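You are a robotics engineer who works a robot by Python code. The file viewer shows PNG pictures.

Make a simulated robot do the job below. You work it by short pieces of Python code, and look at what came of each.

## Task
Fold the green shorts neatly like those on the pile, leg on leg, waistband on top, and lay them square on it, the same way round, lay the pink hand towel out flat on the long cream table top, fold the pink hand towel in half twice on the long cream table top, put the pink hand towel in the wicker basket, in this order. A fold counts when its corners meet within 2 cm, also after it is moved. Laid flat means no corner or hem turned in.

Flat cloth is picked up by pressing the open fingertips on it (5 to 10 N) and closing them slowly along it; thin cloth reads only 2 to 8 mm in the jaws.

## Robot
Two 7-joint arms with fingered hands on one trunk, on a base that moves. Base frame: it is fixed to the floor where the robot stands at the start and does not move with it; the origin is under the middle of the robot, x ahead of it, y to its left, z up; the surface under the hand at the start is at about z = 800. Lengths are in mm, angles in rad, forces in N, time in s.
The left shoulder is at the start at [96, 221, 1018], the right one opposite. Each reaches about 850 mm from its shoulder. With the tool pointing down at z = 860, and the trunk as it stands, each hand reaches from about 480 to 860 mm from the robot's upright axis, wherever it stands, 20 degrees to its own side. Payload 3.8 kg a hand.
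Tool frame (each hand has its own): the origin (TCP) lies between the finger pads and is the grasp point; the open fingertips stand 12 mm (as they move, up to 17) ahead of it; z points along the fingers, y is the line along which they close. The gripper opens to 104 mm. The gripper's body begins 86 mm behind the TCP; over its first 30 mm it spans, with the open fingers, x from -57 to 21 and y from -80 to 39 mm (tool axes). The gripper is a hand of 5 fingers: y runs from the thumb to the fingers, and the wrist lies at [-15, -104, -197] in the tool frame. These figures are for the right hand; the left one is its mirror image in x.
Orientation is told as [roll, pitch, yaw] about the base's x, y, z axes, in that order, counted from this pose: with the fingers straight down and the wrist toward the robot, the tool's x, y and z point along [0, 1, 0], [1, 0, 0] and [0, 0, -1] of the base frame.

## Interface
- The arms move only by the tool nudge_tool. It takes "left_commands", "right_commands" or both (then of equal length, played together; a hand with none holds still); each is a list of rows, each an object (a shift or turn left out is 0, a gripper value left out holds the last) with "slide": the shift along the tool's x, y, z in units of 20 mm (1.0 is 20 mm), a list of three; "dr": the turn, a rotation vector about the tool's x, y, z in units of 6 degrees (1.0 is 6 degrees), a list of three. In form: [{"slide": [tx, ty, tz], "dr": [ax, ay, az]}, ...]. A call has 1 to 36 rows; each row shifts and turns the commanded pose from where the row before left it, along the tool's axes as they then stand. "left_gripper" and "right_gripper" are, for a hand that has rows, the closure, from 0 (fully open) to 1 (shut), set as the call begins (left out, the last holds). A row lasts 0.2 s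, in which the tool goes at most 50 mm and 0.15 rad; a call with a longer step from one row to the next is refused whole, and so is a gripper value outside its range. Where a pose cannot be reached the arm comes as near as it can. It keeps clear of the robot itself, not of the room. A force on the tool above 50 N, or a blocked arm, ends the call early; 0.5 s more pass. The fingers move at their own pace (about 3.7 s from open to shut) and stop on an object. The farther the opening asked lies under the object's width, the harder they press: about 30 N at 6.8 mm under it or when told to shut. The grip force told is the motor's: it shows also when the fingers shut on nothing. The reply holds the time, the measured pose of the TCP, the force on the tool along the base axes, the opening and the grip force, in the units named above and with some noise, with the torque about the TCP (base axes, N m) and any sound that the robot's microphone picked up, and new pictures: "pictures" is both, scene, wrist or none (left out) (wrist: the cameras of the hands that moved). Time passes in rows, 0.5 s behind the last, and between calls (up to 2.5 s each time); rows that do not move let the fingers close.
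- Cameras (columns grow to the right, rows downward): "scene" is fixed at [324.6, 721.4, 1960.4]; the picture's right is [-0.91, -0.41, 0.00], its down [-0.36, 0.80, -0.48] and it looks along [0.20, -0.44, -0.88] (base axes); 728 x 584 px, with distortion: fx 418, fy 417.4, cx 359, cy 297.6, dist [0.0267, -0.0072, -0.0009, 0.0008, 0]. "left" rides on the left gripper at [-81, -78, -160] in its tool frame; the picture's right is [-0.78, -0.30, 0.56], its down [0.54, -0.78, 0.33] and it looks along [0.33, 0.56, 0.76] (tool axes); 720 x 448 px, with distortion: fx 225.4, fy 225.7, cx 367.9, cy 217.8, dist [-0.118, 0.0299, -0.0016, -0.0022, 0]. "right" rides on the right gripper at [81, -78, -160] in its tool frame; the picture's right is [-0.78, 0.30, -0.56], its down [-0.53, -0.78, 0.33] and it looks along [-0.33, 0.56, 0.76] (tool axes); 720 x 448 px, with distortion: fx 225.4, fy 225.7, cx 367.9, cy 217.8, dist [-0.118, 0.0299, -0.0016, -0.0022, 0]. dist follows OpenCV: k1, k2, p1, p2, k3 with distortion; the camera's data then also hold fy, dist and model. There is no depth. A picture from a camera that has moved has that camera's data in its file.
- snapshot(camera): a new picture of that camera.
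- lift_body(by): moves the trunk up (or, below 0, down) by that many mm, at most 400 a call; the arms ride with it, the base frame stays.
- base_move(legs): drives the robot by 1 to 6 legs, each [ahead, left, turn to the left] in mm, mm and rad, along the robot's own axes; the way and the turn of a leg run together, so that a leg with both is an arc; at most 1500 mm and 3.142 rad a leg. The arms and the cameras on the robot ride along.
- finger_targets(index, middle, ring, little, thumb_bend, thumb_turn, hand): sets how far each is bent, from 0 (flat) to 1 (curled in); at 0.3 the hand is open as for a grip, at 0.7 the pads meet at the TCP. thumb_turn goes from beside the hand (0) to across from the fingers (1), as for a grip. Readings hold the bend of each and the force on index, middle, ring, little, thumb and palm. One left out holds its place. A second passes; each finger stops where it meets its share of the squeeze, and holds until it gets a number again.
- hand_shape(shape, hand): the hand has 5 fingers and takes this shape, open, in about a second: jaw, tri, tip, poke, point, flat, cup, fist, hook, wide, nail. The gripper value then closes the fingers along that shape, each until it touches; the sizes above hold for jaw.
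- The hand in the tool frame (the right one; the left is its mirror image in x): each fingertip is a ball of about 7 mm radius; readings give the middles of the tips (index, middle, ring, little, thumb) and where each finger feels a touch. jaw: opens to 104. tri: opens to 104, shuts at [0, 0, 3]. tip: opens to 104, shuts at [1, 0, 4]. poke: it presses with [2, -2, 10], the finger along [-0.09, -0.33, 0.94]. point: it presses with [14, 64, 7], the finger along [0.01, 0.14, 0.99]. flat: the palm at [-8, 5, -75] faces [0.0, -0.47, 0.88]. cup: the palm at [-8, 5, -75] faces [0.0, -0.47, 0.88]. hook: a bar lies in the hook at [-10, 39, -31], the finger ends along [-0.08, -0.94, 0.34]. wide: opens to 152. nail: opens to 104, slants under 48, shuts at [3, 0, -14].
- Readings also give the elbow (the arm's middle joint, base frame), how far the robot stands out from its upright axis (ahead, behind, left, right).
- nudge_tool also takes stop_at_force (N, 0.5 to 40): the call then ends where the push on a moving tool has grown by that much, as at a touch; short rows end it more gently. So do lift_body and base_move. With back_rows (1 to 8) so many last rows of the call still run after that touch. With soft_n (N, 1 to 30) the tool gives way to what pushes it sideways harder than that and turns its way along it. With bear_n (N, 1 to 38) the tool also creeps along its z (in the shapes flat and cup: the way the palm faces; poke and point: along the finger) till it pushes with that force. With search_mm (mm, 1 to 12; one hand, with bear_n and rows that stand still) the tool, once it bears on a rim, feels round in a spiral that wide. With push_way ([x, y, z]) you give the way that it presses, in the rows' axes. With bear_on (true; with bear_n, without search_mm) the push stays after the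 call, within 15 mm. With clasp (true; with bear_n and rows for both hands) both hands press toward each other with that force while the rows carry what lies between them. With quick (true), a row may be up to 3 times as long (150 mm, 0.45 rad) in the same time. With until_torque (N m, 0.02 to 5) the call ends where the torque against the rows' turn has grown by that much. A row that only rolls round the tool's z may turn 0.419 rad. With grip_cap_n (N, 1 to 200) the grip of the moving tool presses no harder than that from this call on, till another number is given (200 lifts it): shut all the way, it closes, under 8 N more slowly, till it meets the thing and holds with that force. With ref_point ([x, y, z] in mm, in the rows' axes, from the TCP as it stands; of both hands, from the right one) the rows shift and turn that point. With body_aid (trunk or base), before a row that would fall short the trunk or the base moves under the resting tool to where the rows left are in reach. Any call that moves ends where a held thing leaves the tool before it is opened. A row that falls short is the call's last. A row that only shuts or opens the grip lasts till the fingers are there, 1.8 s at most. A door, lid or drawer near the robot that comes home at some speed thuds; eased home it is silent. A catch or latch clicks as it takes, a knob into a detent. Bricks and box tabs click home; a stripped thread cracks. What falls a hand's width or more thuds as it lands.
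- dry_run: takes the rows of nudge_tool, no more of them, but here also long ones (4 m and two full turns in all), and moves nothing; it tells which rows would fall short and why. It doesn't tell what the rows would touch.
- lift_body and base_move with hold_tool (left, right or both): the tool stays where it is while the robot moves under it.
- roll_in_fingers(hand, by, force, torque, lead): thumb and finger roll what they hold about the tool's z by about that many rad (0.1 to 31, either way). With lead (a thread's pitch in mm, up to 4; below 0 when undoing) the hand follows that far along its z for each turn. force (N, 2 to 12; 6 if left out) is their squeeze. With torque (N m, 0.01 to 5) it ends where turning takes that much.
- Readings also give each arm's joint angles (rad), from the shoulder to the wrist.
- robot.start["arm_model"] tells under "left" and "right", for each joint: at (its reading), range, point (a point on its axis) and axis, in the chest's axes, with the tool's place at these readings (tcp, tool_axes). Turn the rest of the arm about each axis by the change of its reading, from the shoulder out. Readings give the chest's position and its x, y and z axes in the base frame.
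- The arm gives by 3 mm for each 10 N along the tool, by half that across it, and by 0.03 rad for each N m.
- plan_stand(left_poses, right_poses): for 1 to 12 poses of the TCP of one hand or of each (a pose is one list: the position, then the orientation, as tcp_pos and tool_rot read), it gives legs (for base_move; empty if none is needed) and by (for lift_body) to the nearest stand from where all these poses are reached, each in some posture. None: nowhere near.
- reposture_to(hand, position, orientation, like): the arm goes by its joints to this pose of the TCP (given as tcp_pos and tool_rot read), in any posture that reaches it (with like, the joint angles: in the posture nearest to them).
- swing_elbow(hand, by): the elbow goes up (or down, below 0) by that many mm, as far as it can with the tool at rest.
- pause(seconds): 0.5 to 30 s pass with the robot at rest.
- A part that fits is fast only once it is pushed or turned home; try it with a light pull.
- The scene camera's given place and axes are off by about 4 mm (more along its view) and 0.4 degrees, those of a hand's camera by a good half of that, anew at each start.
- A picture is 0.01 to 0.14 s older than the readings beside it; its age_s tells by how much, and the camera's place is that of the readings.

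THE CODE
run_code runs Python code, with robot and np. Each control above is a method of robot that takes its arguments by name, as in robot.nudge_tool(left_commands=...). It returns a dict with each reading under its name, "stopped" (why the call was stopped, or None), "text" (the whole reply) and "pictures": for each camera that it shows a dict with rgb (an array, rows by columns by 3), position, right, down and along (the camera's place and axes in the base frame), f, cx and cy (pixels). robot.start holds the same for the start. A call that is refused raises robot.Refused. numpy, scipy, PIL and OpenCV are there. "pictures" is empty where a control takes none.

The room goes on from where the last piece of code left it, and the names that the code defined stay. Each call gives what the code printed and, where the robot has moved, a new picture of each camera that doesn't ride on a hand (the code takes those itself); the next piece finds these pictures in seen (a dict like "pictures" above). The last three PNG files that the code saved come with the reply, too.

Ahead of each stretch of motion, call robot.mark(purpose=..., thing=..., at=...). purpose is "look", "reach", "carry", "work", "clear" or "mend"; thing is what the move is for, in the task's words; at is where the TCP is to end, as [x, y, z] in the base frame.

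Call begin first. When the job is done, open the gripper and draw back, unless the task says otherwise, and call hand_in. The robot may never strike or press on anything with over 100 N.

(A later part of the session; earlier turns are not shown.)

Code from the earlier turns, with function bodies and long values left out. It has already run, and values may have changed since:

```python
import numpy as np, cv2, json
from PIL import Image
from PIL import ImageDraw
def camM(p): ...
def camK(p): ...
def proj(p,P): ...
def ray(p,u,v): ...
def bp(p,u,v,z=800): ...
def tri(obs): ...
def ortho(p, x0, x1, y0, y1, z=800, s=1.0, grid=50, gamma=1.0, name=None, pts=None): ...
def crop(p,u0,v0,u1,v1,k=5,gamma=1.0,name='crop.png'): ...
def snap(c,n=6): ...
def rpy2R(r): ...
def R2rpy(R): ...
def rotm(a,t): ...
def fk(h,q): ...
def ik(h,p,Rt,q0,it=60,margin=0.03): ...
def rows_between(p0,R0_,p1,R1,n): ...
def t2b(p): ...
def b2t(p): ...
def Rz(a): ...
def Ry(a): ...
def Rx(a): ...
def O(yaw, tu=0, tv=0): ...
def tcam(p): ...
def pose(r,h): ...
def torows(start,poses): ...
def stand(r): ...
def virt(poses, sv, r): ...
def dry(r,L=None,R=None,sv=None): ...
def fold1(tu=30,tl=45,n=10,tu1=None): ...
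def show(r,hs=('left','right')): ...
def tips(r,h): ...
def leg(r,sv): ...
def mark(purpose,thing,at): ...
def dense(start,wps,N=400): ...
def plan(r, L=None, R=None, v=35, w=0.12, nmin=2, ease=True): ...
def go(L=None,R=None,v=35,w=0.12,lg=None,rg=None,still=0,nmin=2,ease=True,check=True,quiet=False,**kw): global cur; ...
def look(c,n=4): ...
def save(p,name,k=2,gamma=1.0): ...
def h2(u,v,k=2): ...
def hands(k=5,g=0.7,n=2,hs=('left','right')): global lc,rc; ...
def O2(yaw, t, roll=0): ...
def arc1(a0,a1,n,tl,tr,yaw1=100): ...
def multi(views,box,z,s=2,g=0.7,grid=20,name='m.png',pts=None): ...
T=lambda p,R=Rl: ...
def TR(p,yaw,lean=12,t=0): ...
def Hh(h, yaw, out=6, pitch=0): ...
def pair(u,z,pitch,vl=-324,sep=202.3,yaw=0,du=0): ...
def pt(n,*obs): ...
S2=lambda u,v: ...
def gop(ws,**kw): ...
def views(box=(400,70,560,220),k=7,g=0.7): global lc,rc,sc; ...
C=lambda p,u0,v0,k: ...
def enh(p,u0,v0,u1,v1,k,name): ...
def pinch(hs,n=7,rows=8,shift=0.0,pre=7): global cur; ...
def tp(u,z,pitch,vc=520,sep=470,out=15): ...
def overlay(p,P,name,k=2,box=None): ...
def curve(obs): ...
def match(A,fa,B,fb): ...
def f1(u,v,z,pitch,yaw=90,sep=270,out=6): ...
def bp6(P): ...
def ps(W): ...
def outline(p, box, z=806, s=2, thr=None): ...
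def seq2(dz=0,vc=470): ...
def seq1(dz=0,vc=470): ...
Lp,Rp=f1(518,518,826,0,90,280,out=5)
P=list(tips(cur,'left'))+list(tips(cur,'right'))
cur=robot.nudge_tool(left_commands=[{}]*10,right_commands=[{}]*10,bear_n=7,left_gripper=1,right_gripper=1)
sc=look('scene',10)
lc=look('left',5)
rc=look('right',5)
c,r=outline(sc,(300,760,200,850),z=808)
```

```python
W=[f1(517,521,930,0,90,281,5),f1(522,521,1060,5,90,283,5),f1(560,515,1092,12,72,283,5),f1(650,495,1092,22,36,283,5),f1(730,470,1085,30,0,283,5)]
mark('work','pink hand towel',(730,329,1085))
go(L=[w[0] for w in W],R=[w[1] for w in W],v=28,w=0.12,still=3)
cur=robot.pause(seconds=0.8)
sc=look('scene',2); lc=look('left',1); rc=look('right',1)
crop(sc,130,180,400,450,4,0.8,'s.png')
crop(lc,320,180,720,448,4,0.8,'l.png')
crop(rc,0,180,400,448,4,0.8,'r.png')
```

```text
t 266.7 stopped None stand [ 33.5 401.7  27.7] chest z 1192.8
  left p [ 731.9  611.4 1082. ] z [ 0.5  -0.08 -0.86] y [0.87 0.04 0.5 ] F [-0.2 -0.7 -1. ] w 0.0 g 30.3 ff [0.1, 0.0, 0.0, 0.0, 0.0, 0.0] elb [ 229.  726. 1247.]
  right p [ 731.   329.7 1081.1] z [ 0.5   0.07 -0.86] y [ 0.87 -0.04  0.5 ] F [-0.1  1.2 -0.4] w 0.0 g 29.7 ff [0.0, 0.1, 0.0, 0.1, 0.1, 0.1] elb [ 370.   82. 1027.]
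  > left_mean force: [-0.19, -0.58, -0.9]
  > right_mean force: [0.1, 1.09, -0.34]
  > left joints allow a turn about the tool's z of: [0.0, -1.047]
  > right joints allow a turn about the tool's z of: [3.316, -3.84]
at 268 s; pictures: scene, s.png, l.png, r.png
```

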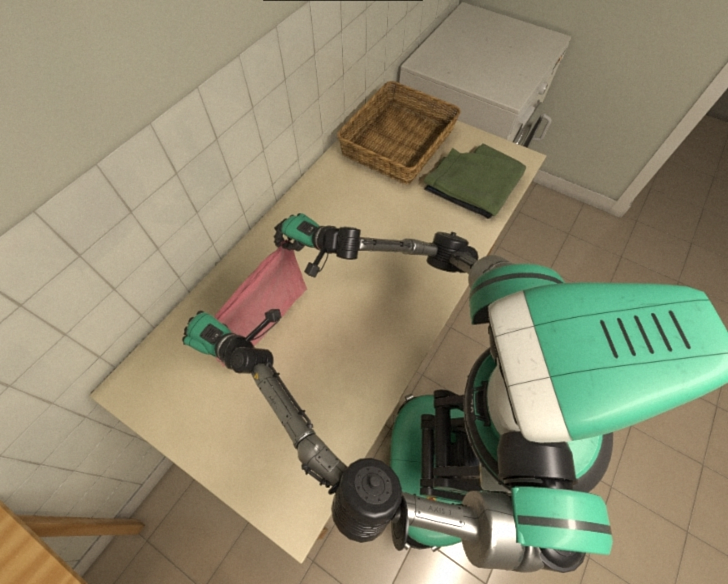

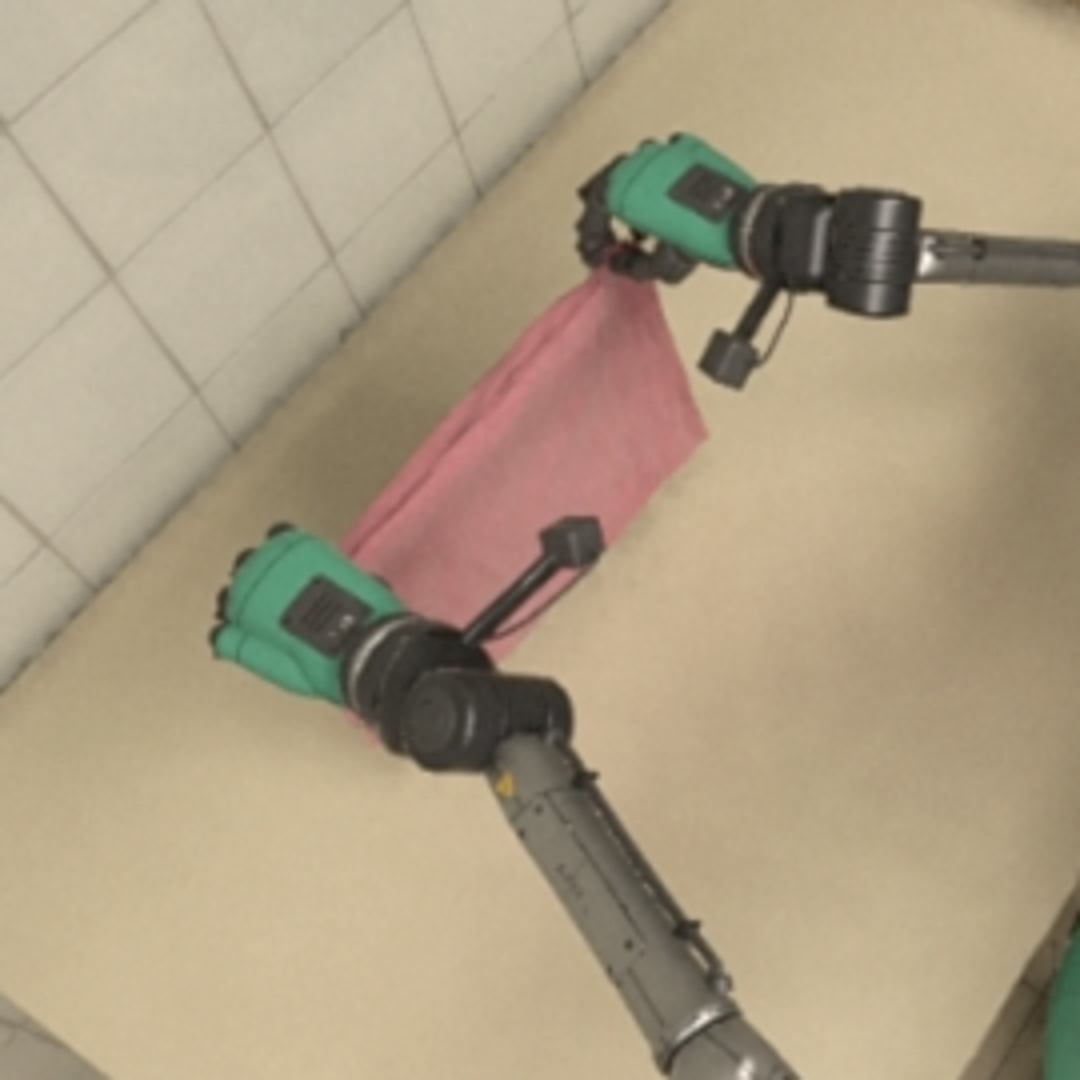

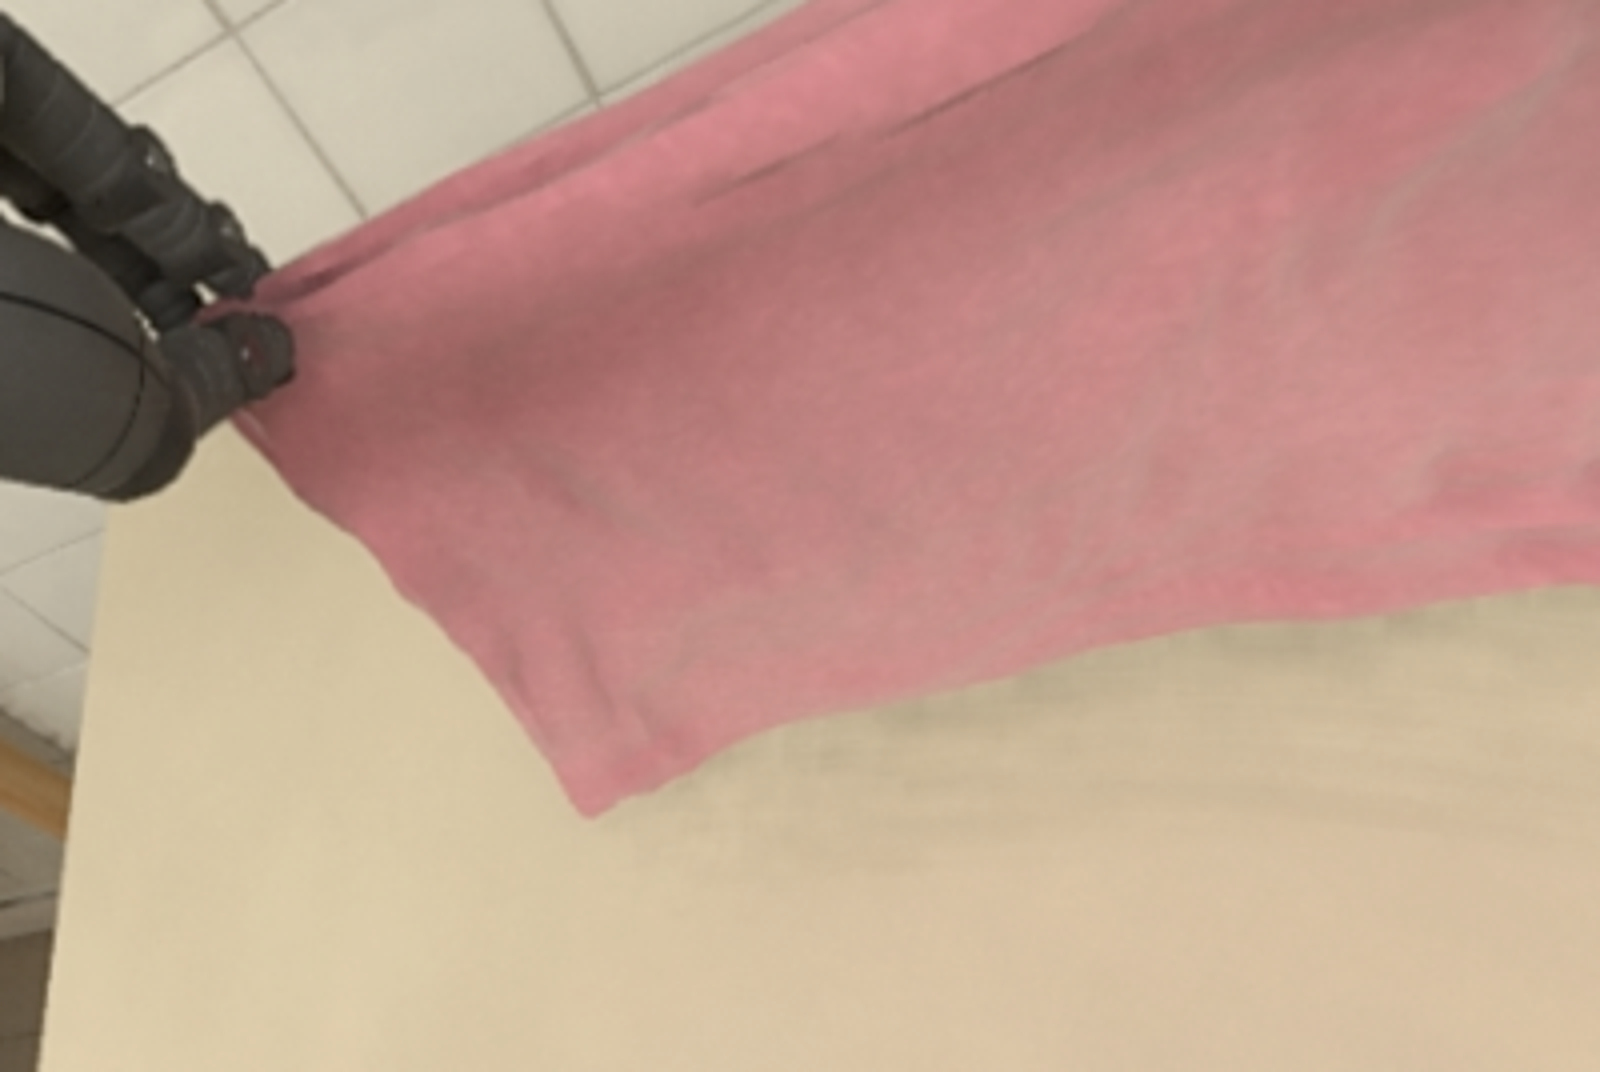

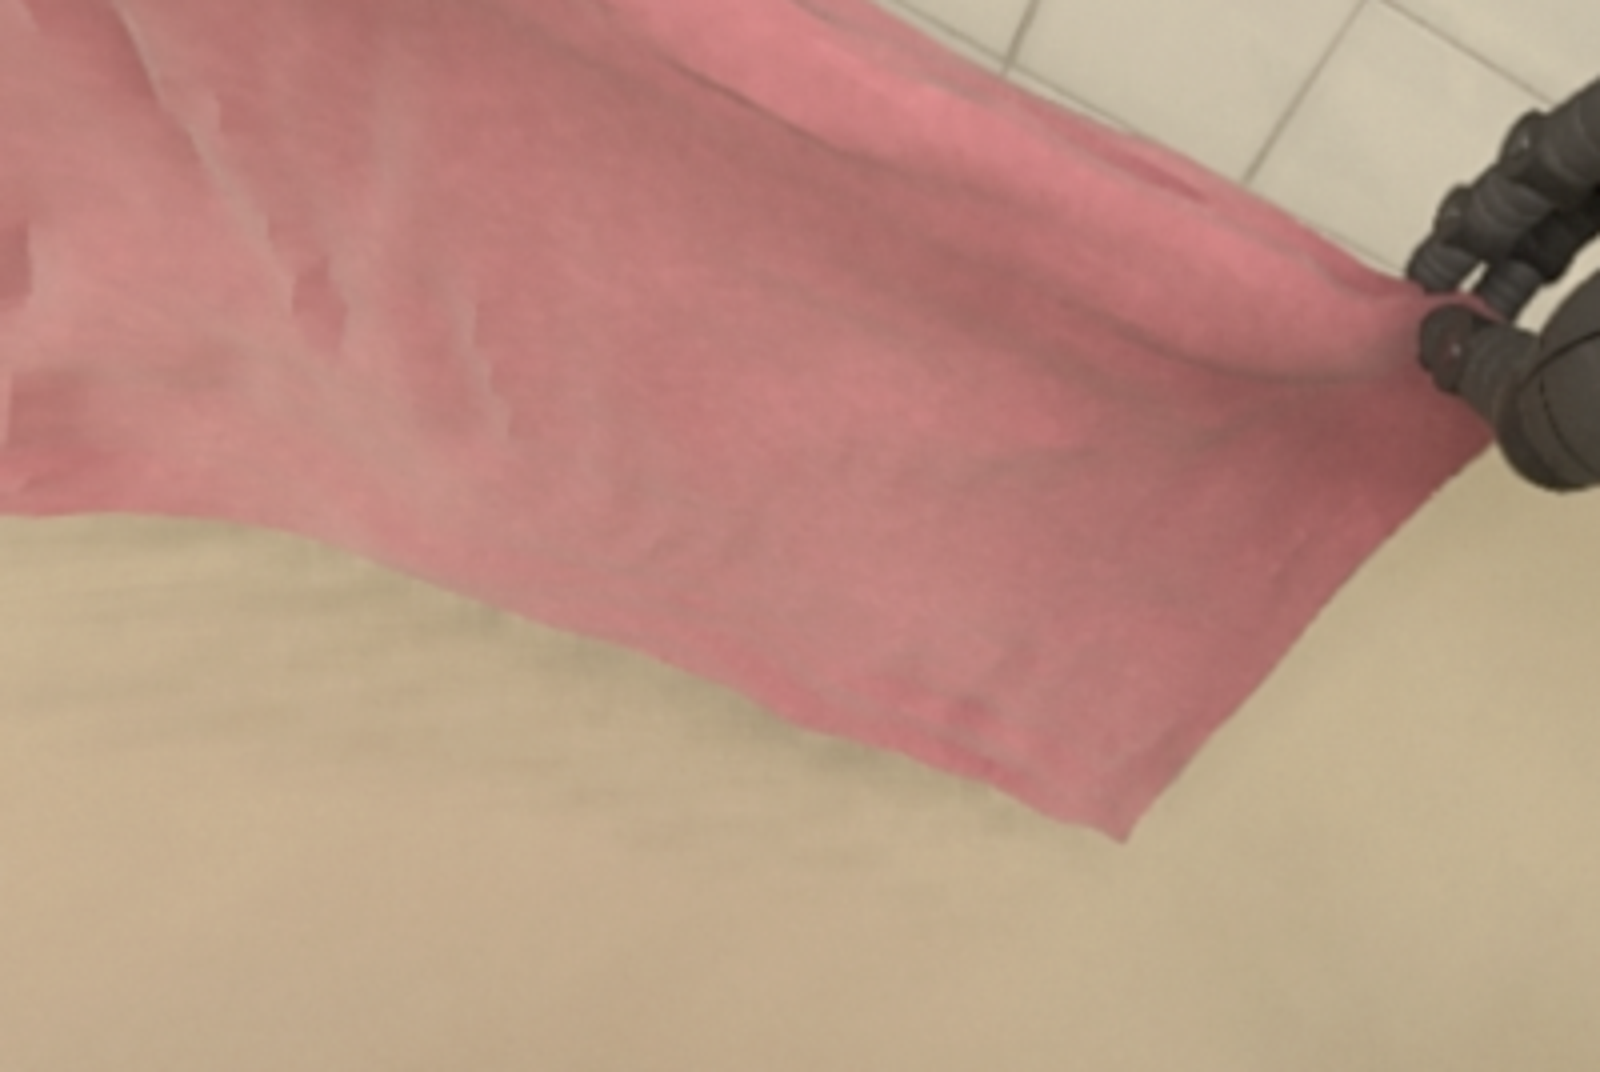

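```python
W=[f1(672,470,1052,32,0,283,5),f1(560,470,955,38,0,283,5),f1(462,470,858,44,0,283,5),f1(418,470,830,46,0,283,5)]
print(dry(cur,[w[0] for w in W],[w[1] for w in W]))
mark('work','pink hand towel',(418,329,830))
go(L=[w[0] for w in W],R=[w[1] for w in W],v=22,still=2)
sc=look('scene',8); lc=look('left',4); rc=look('right',4)
ortho(sc,340,740,260,680,z=811,s=3,grid=20,gamma=0.8,name='s.png')
enh(lc,340,110,720,320,4,'l.png'); enh(rc,0,110,400,320,4,'r.png')
```

```text
every row is in reach
t 272.6 stopped None stand [ 33.5 401.7  27.7] chest z 1192.6
  left p [418.8 613.9 829.6] z [ 0.72 -0.06 -0.69] y [0.69 0.06 0.72] F [ 0.  -1.  -0.1] w 0.0 g 30.1 ff [0.1, 0.0, 0.0, 0.0, 0.0, 0.1] elb [  45.  866. 1064.]
  right p [418.4 328.5 829.2] z [ 0.72  0.06 -0.69] y [ 0.69 -0.06  0.72] F [0.2 1.3 0.2] w 0.0 g 30.1 ff [0.1, 0.0, 0.1, 0.0, 0.0, 0.0] elb [123.   7. 994.]
  > left_mean force: [-0.08, -0.75, -0.26]
  > right_mean force: [0.53, 1.37, 0.21]
  > left joints allow a turn about the tool's z of: [1.92, -3.142]
  > right joints allow a turn about the tool's z of: [1.222, -1.571]
at 273 s; pictures: scene, s.png, l.png, r.png
```

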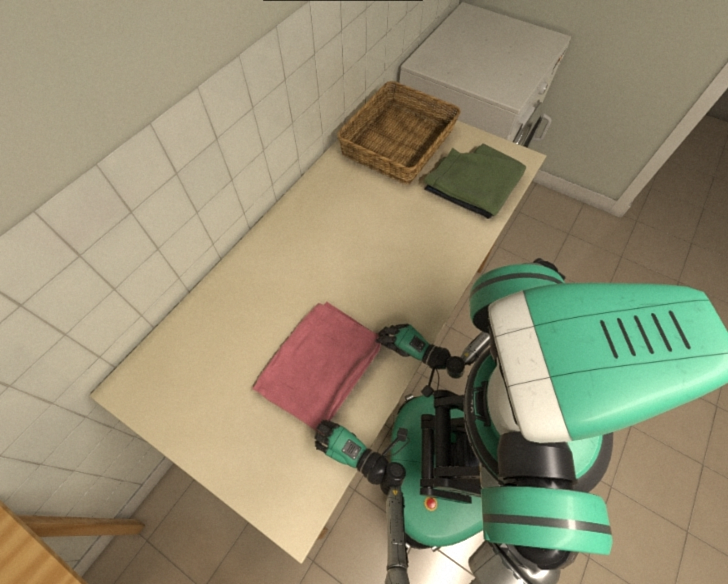

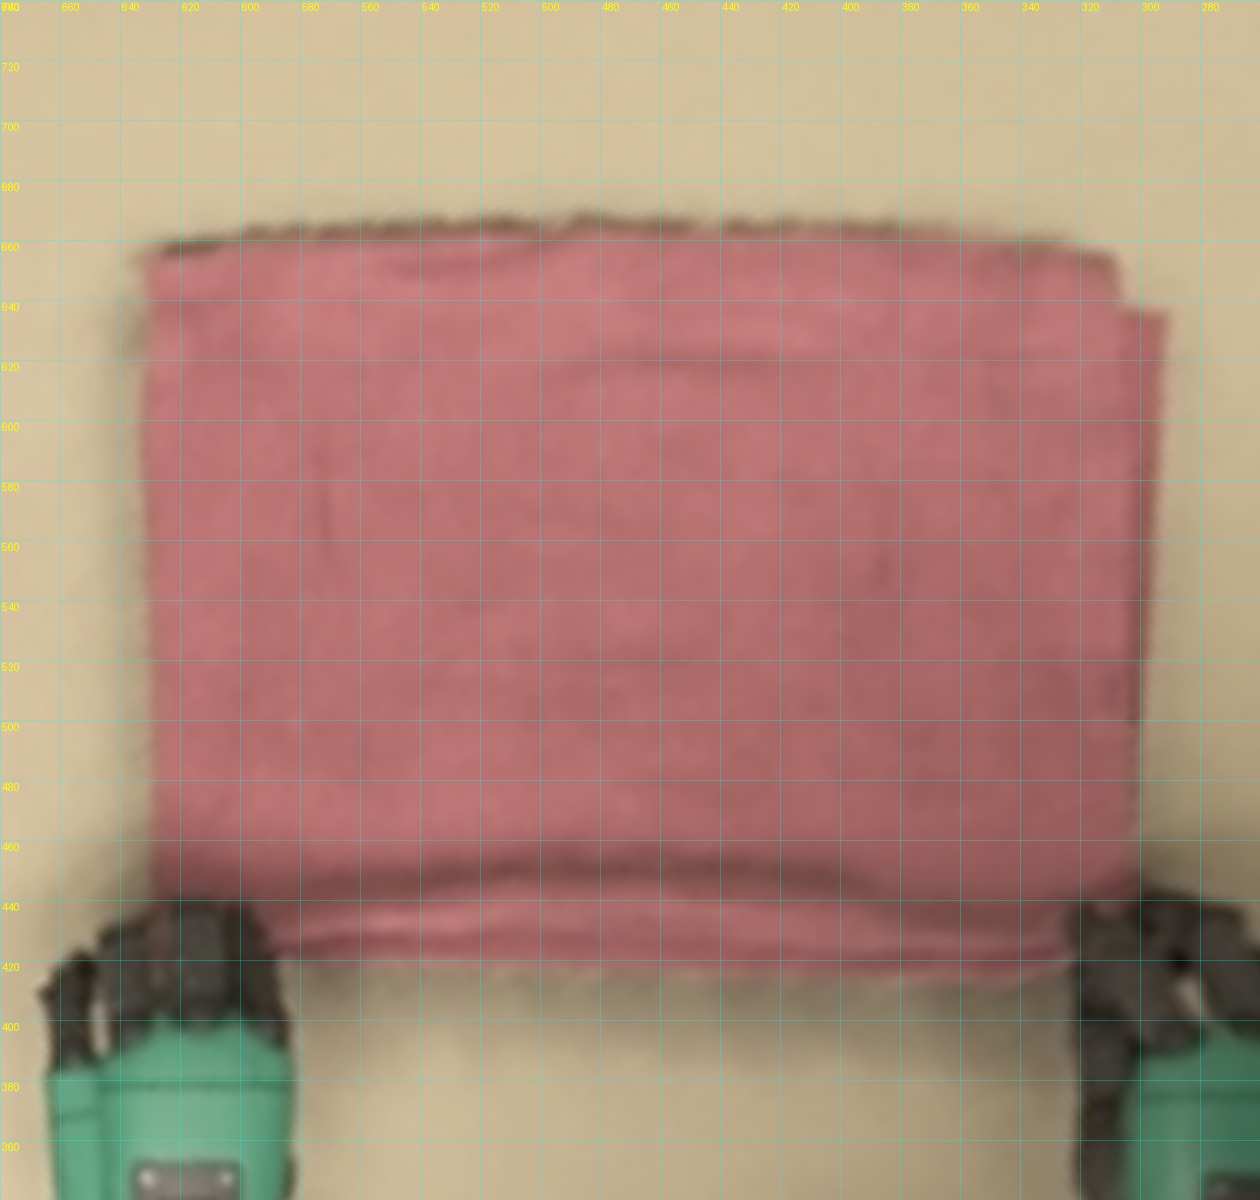

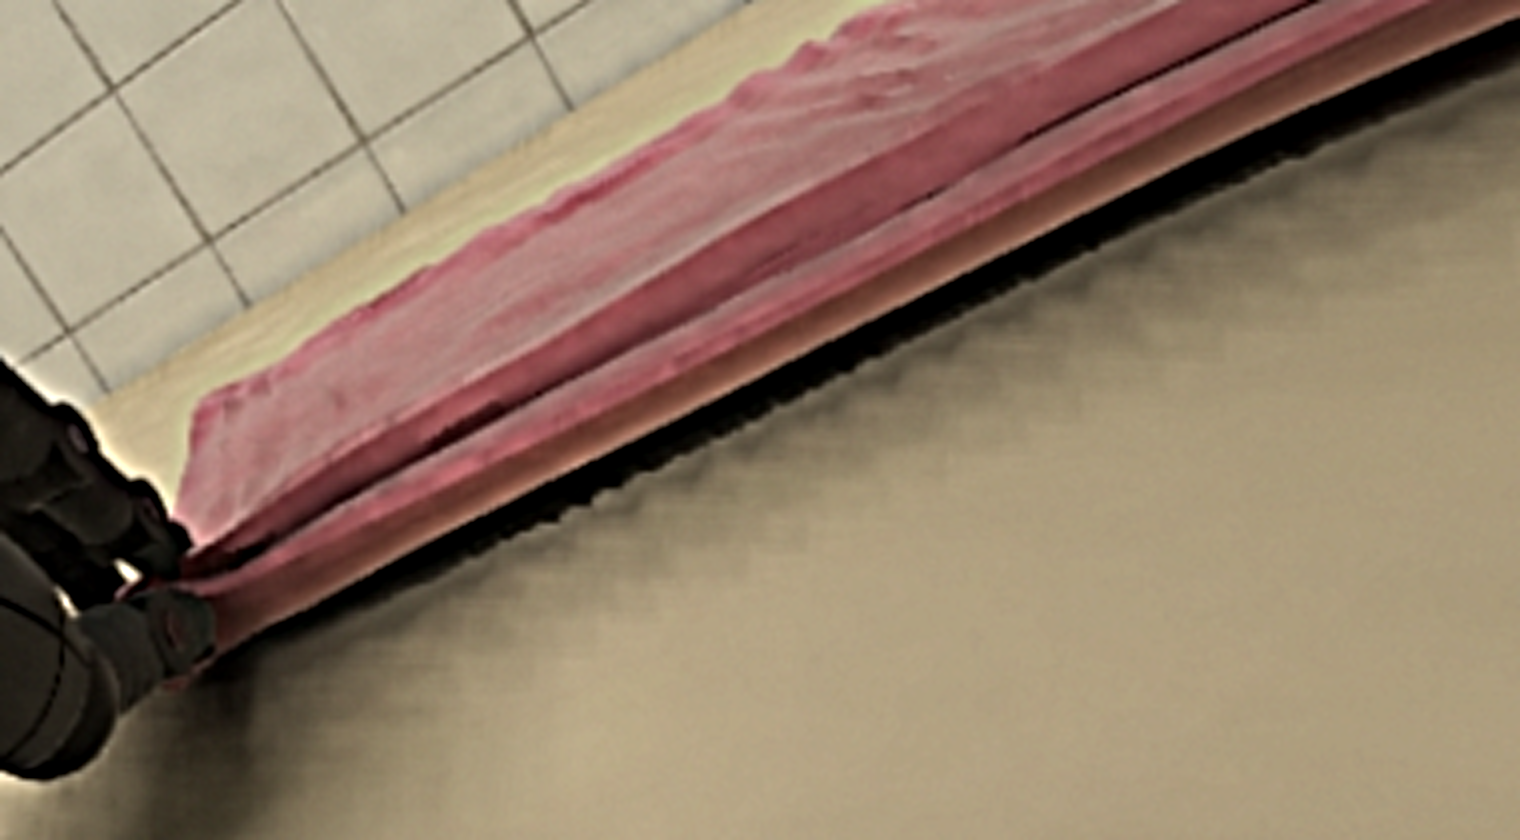

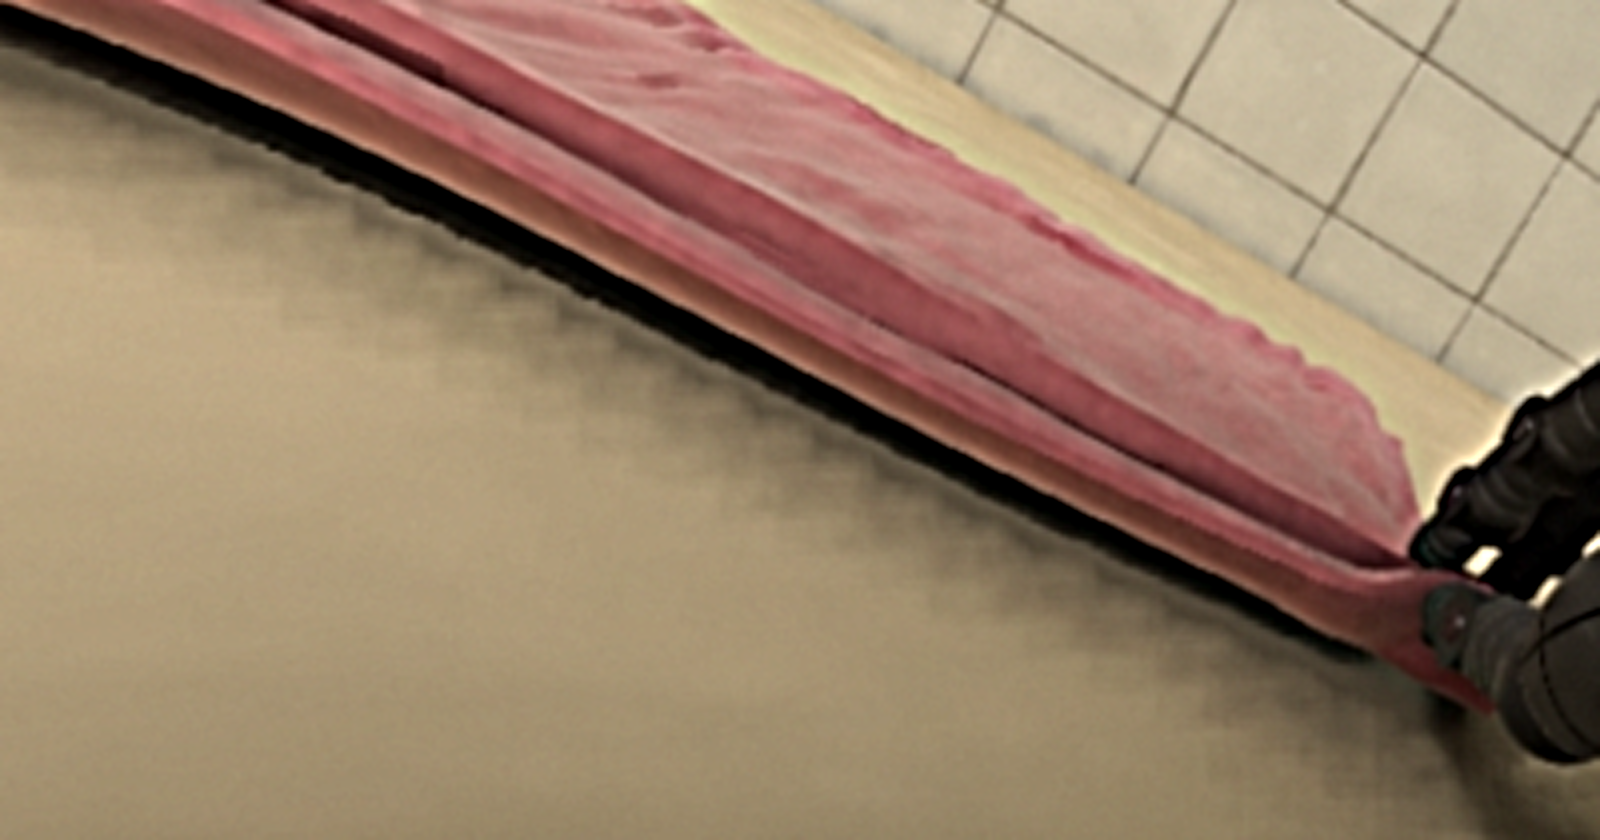

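```python
sc=look('scene',16)
def oenh(p,box,z,s,name,sig=3,amt=1.5,grid=None):
    u0,u1,v0,v1=box
    U,V=np.meshgrid(np.arange(u1,u0,-1/s),np.arange(v1,v0,-1/s),indexing='ij')
    P=np.stack([U,V,np.full_like(U,z)],-1).astype(float)
    q=np.asarray(proj(p,P)).astype(np.float32)
    im=cv2.remap(p['rgb'].astype(np.float32),q[...,0],q[...,1],cv2.INTER_CUBIC)
    b=cv2.GaussianBlur(im,(0,0),sig*s)
    o=np.clip(im+amt*(im-b),0,255).astype(np.uint8)
    I=Image.fromarray(o); D=ImageDraw.Draw(I)
    if grid:
        for u in range(int(np.ceil(u0/grid))*grid,u1,grid): D.line([0,(u1-u)*s,12,(u1-u)*s],fill=(0,255,255)); D.text((14,(u1-u)*s-5),str(u),fill=(255,255,0))
        for v in range(int(np.ceil(v0/grid))*grid,v1,grid): D.line([(v1-v)*s,0,(v1-v)*s,12],fill=(0,255,255)); D.text(((v1-v)*s-8,14),str(v),fill=(255,255,0))
    if name: I.save(name)
    return np.array(I)
oenh(sc,(400,690,270,660),811,4,'s.png',sig=6,amt=3,grid=20)
rc=look('right',10); enh(rc,270,180,380,260,12,'r.png')
```

```text
at 273 s; pictures: s.png, r.png
```

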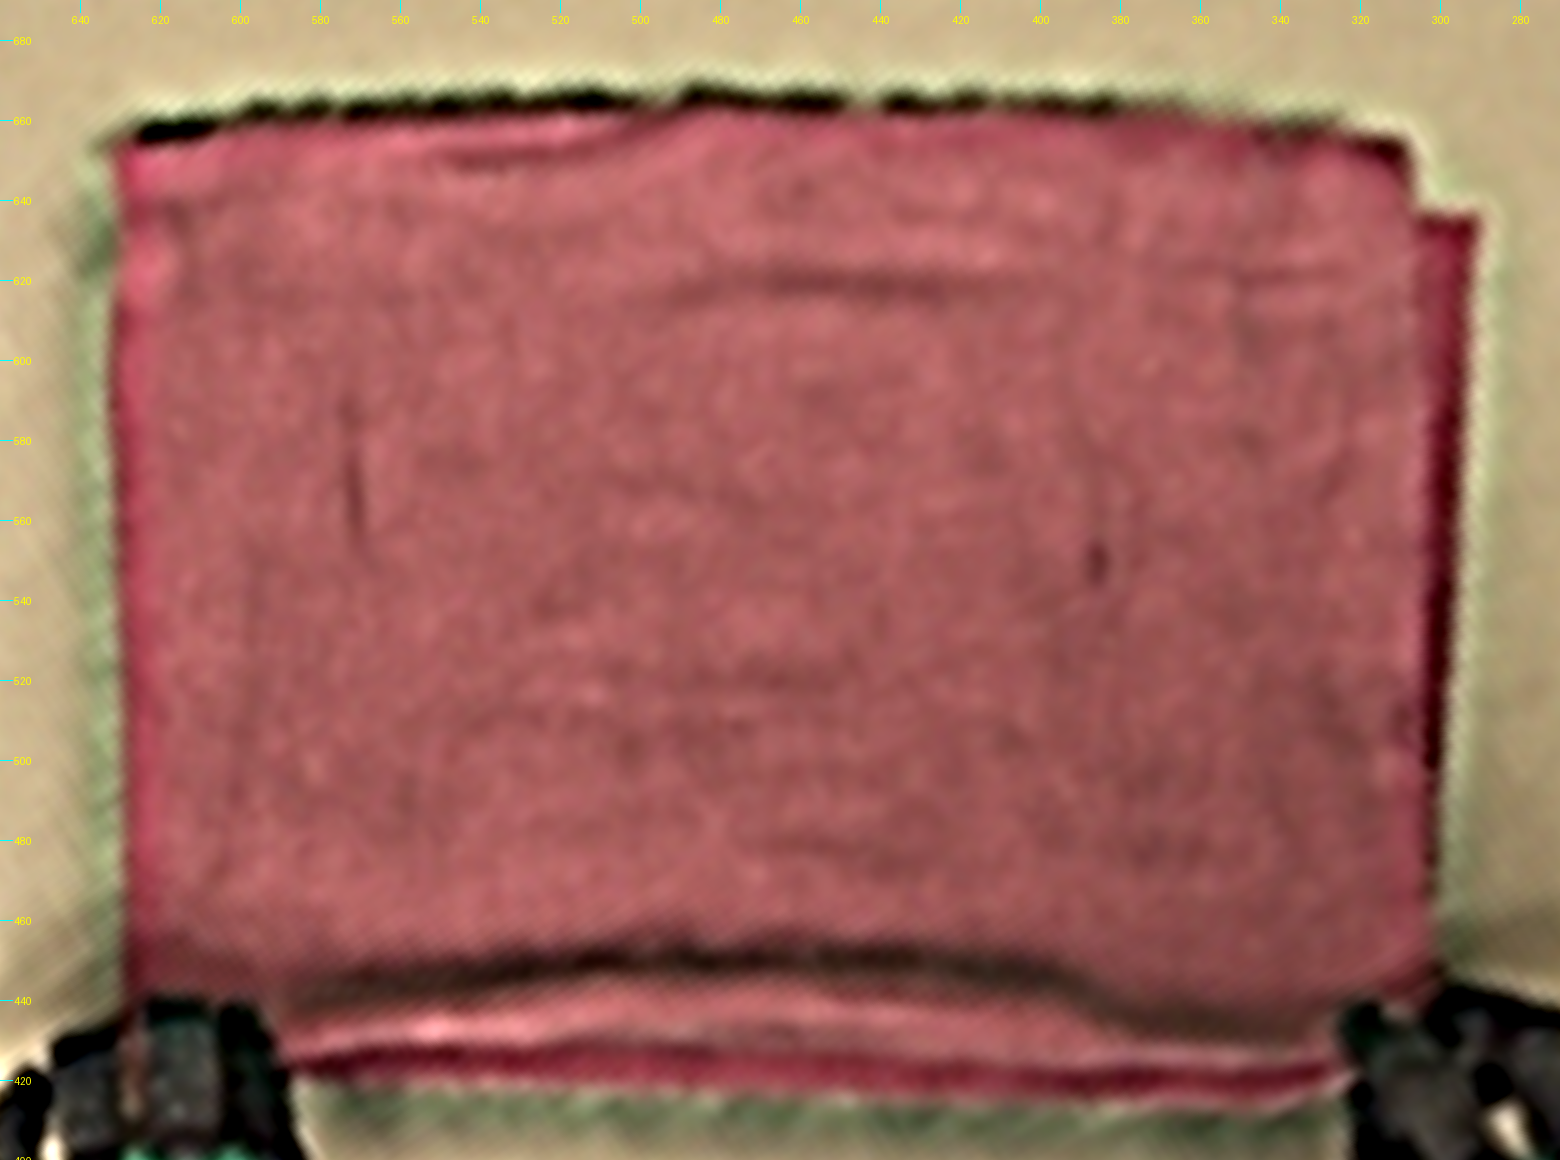

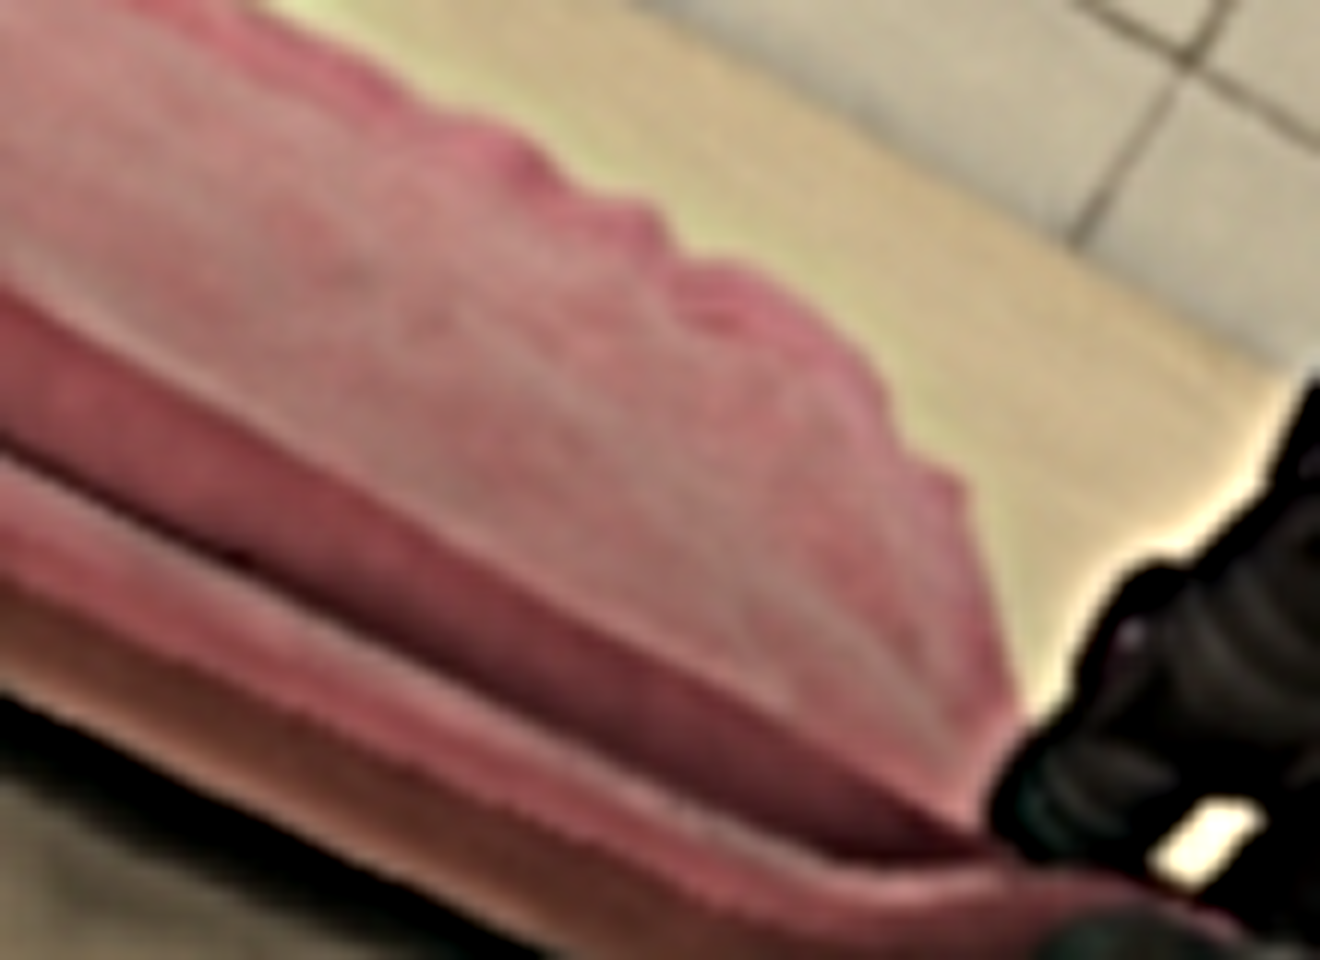

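```python
sc_f1=sc
for u,z,p in [(418,865,50),(418,865,56),(418,865,62),(425,880,62),(430,890,68),(405,860,55)]:
    w=f1(u,470,z,p,0,284,5); print(u,z,p,dry(cur,[w[0]],[w[1]])[:260])
for out in (15,25):
  for p in (60,68):
    w=f1(418,470,870,p,0,284,out); print(out,p,dry(cur,[w[0]],[w[1]])[:200])
print(cur['left_joint angles'],cur['right_joint angles'])
```

```text
418 865 50 every row is in reach
418 865 56 every row is in reach
418 865 62 every row is in reach
425 880 62 every row is in reach
430 890 68 every row is in reach
405 860 55 every row is in reach
15 60 every row is in reach
15 68 every row is in reach
25 60 every row is in reach
25 68 every row is in reach
[1.14, 0.782, -2.014, 2.009, -0.941, -1.035, 2.164] [-0.63, 0.665, -0.559, 2.279, -1.477, -1.285, 1.866]
at 273 s; pictures: scene
```

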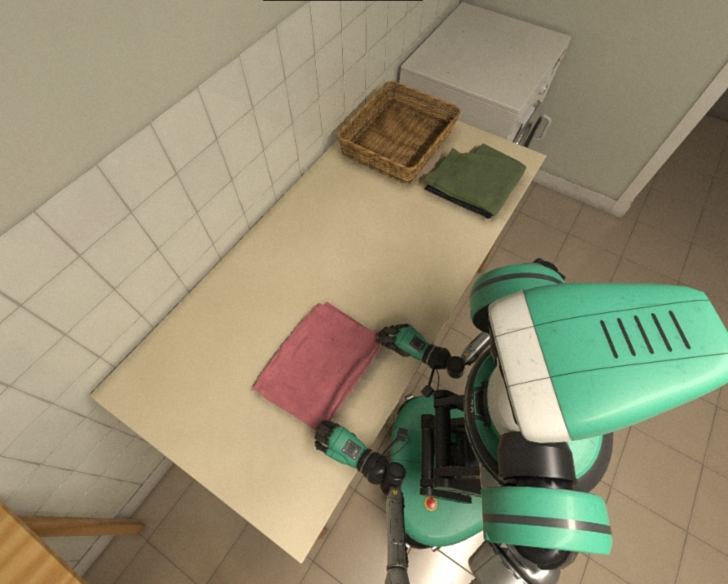

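```python
mark('work','pink hand towel',(424,328,874))
go(L=[((422,612.5,866),Hh('left',0,5,58))],R=[((424,328,874),Hh('right',0,5,66))],v=10,w=0.07,still=2)
sc=look('scene',12); lc=look('left',3); rc=look('right',3)
oenh(sc,(380,690,270,660),811,4,'s.png',sig=6,amt=2,grid=20)
enh(lc,340,110,720,380,4,'l.png'); enh(rc,0,110,400,380,4,'r.png')
```

```text
t 274.4 stopped None stand [ 33.5 401.7  27.7] chest z 1192.5
  left p [422.4 611.6 865.9] z [ 0.85 -0.05 -0.53] y [0.53 0.07 0.84] F [-0.3 -0.3 -0.9] w 0.0 g 29.7 ff [0.1, 0.0, 0.1, 0.0, 0.0, 0.1] elb [  42.  861. 1054.]
  right p [423.2 327.2 874. ] z [ 0.91  0.04 -0.4 ] y [ 0.41 -0.08  0.91] F [ 0.1  0.8 -0.4] w 0.0 g 30.2 ff [0.1, 0.1, 0.0, 0.1, 0.1, 0.1] elb [127.  18. 981.]
  > left_mean force: [-0.42, -0.29, -0.8]
  > right_mean force: [0.27, 0.84, -0.32]
  > left joints allow a turn about the tool's z of: [5.061, -2.967]
  > right joints allow a turn about the tool's z of: [1.745, -1.396]
at 275 s; pictures: scene, s.png, l.png, r.png
```

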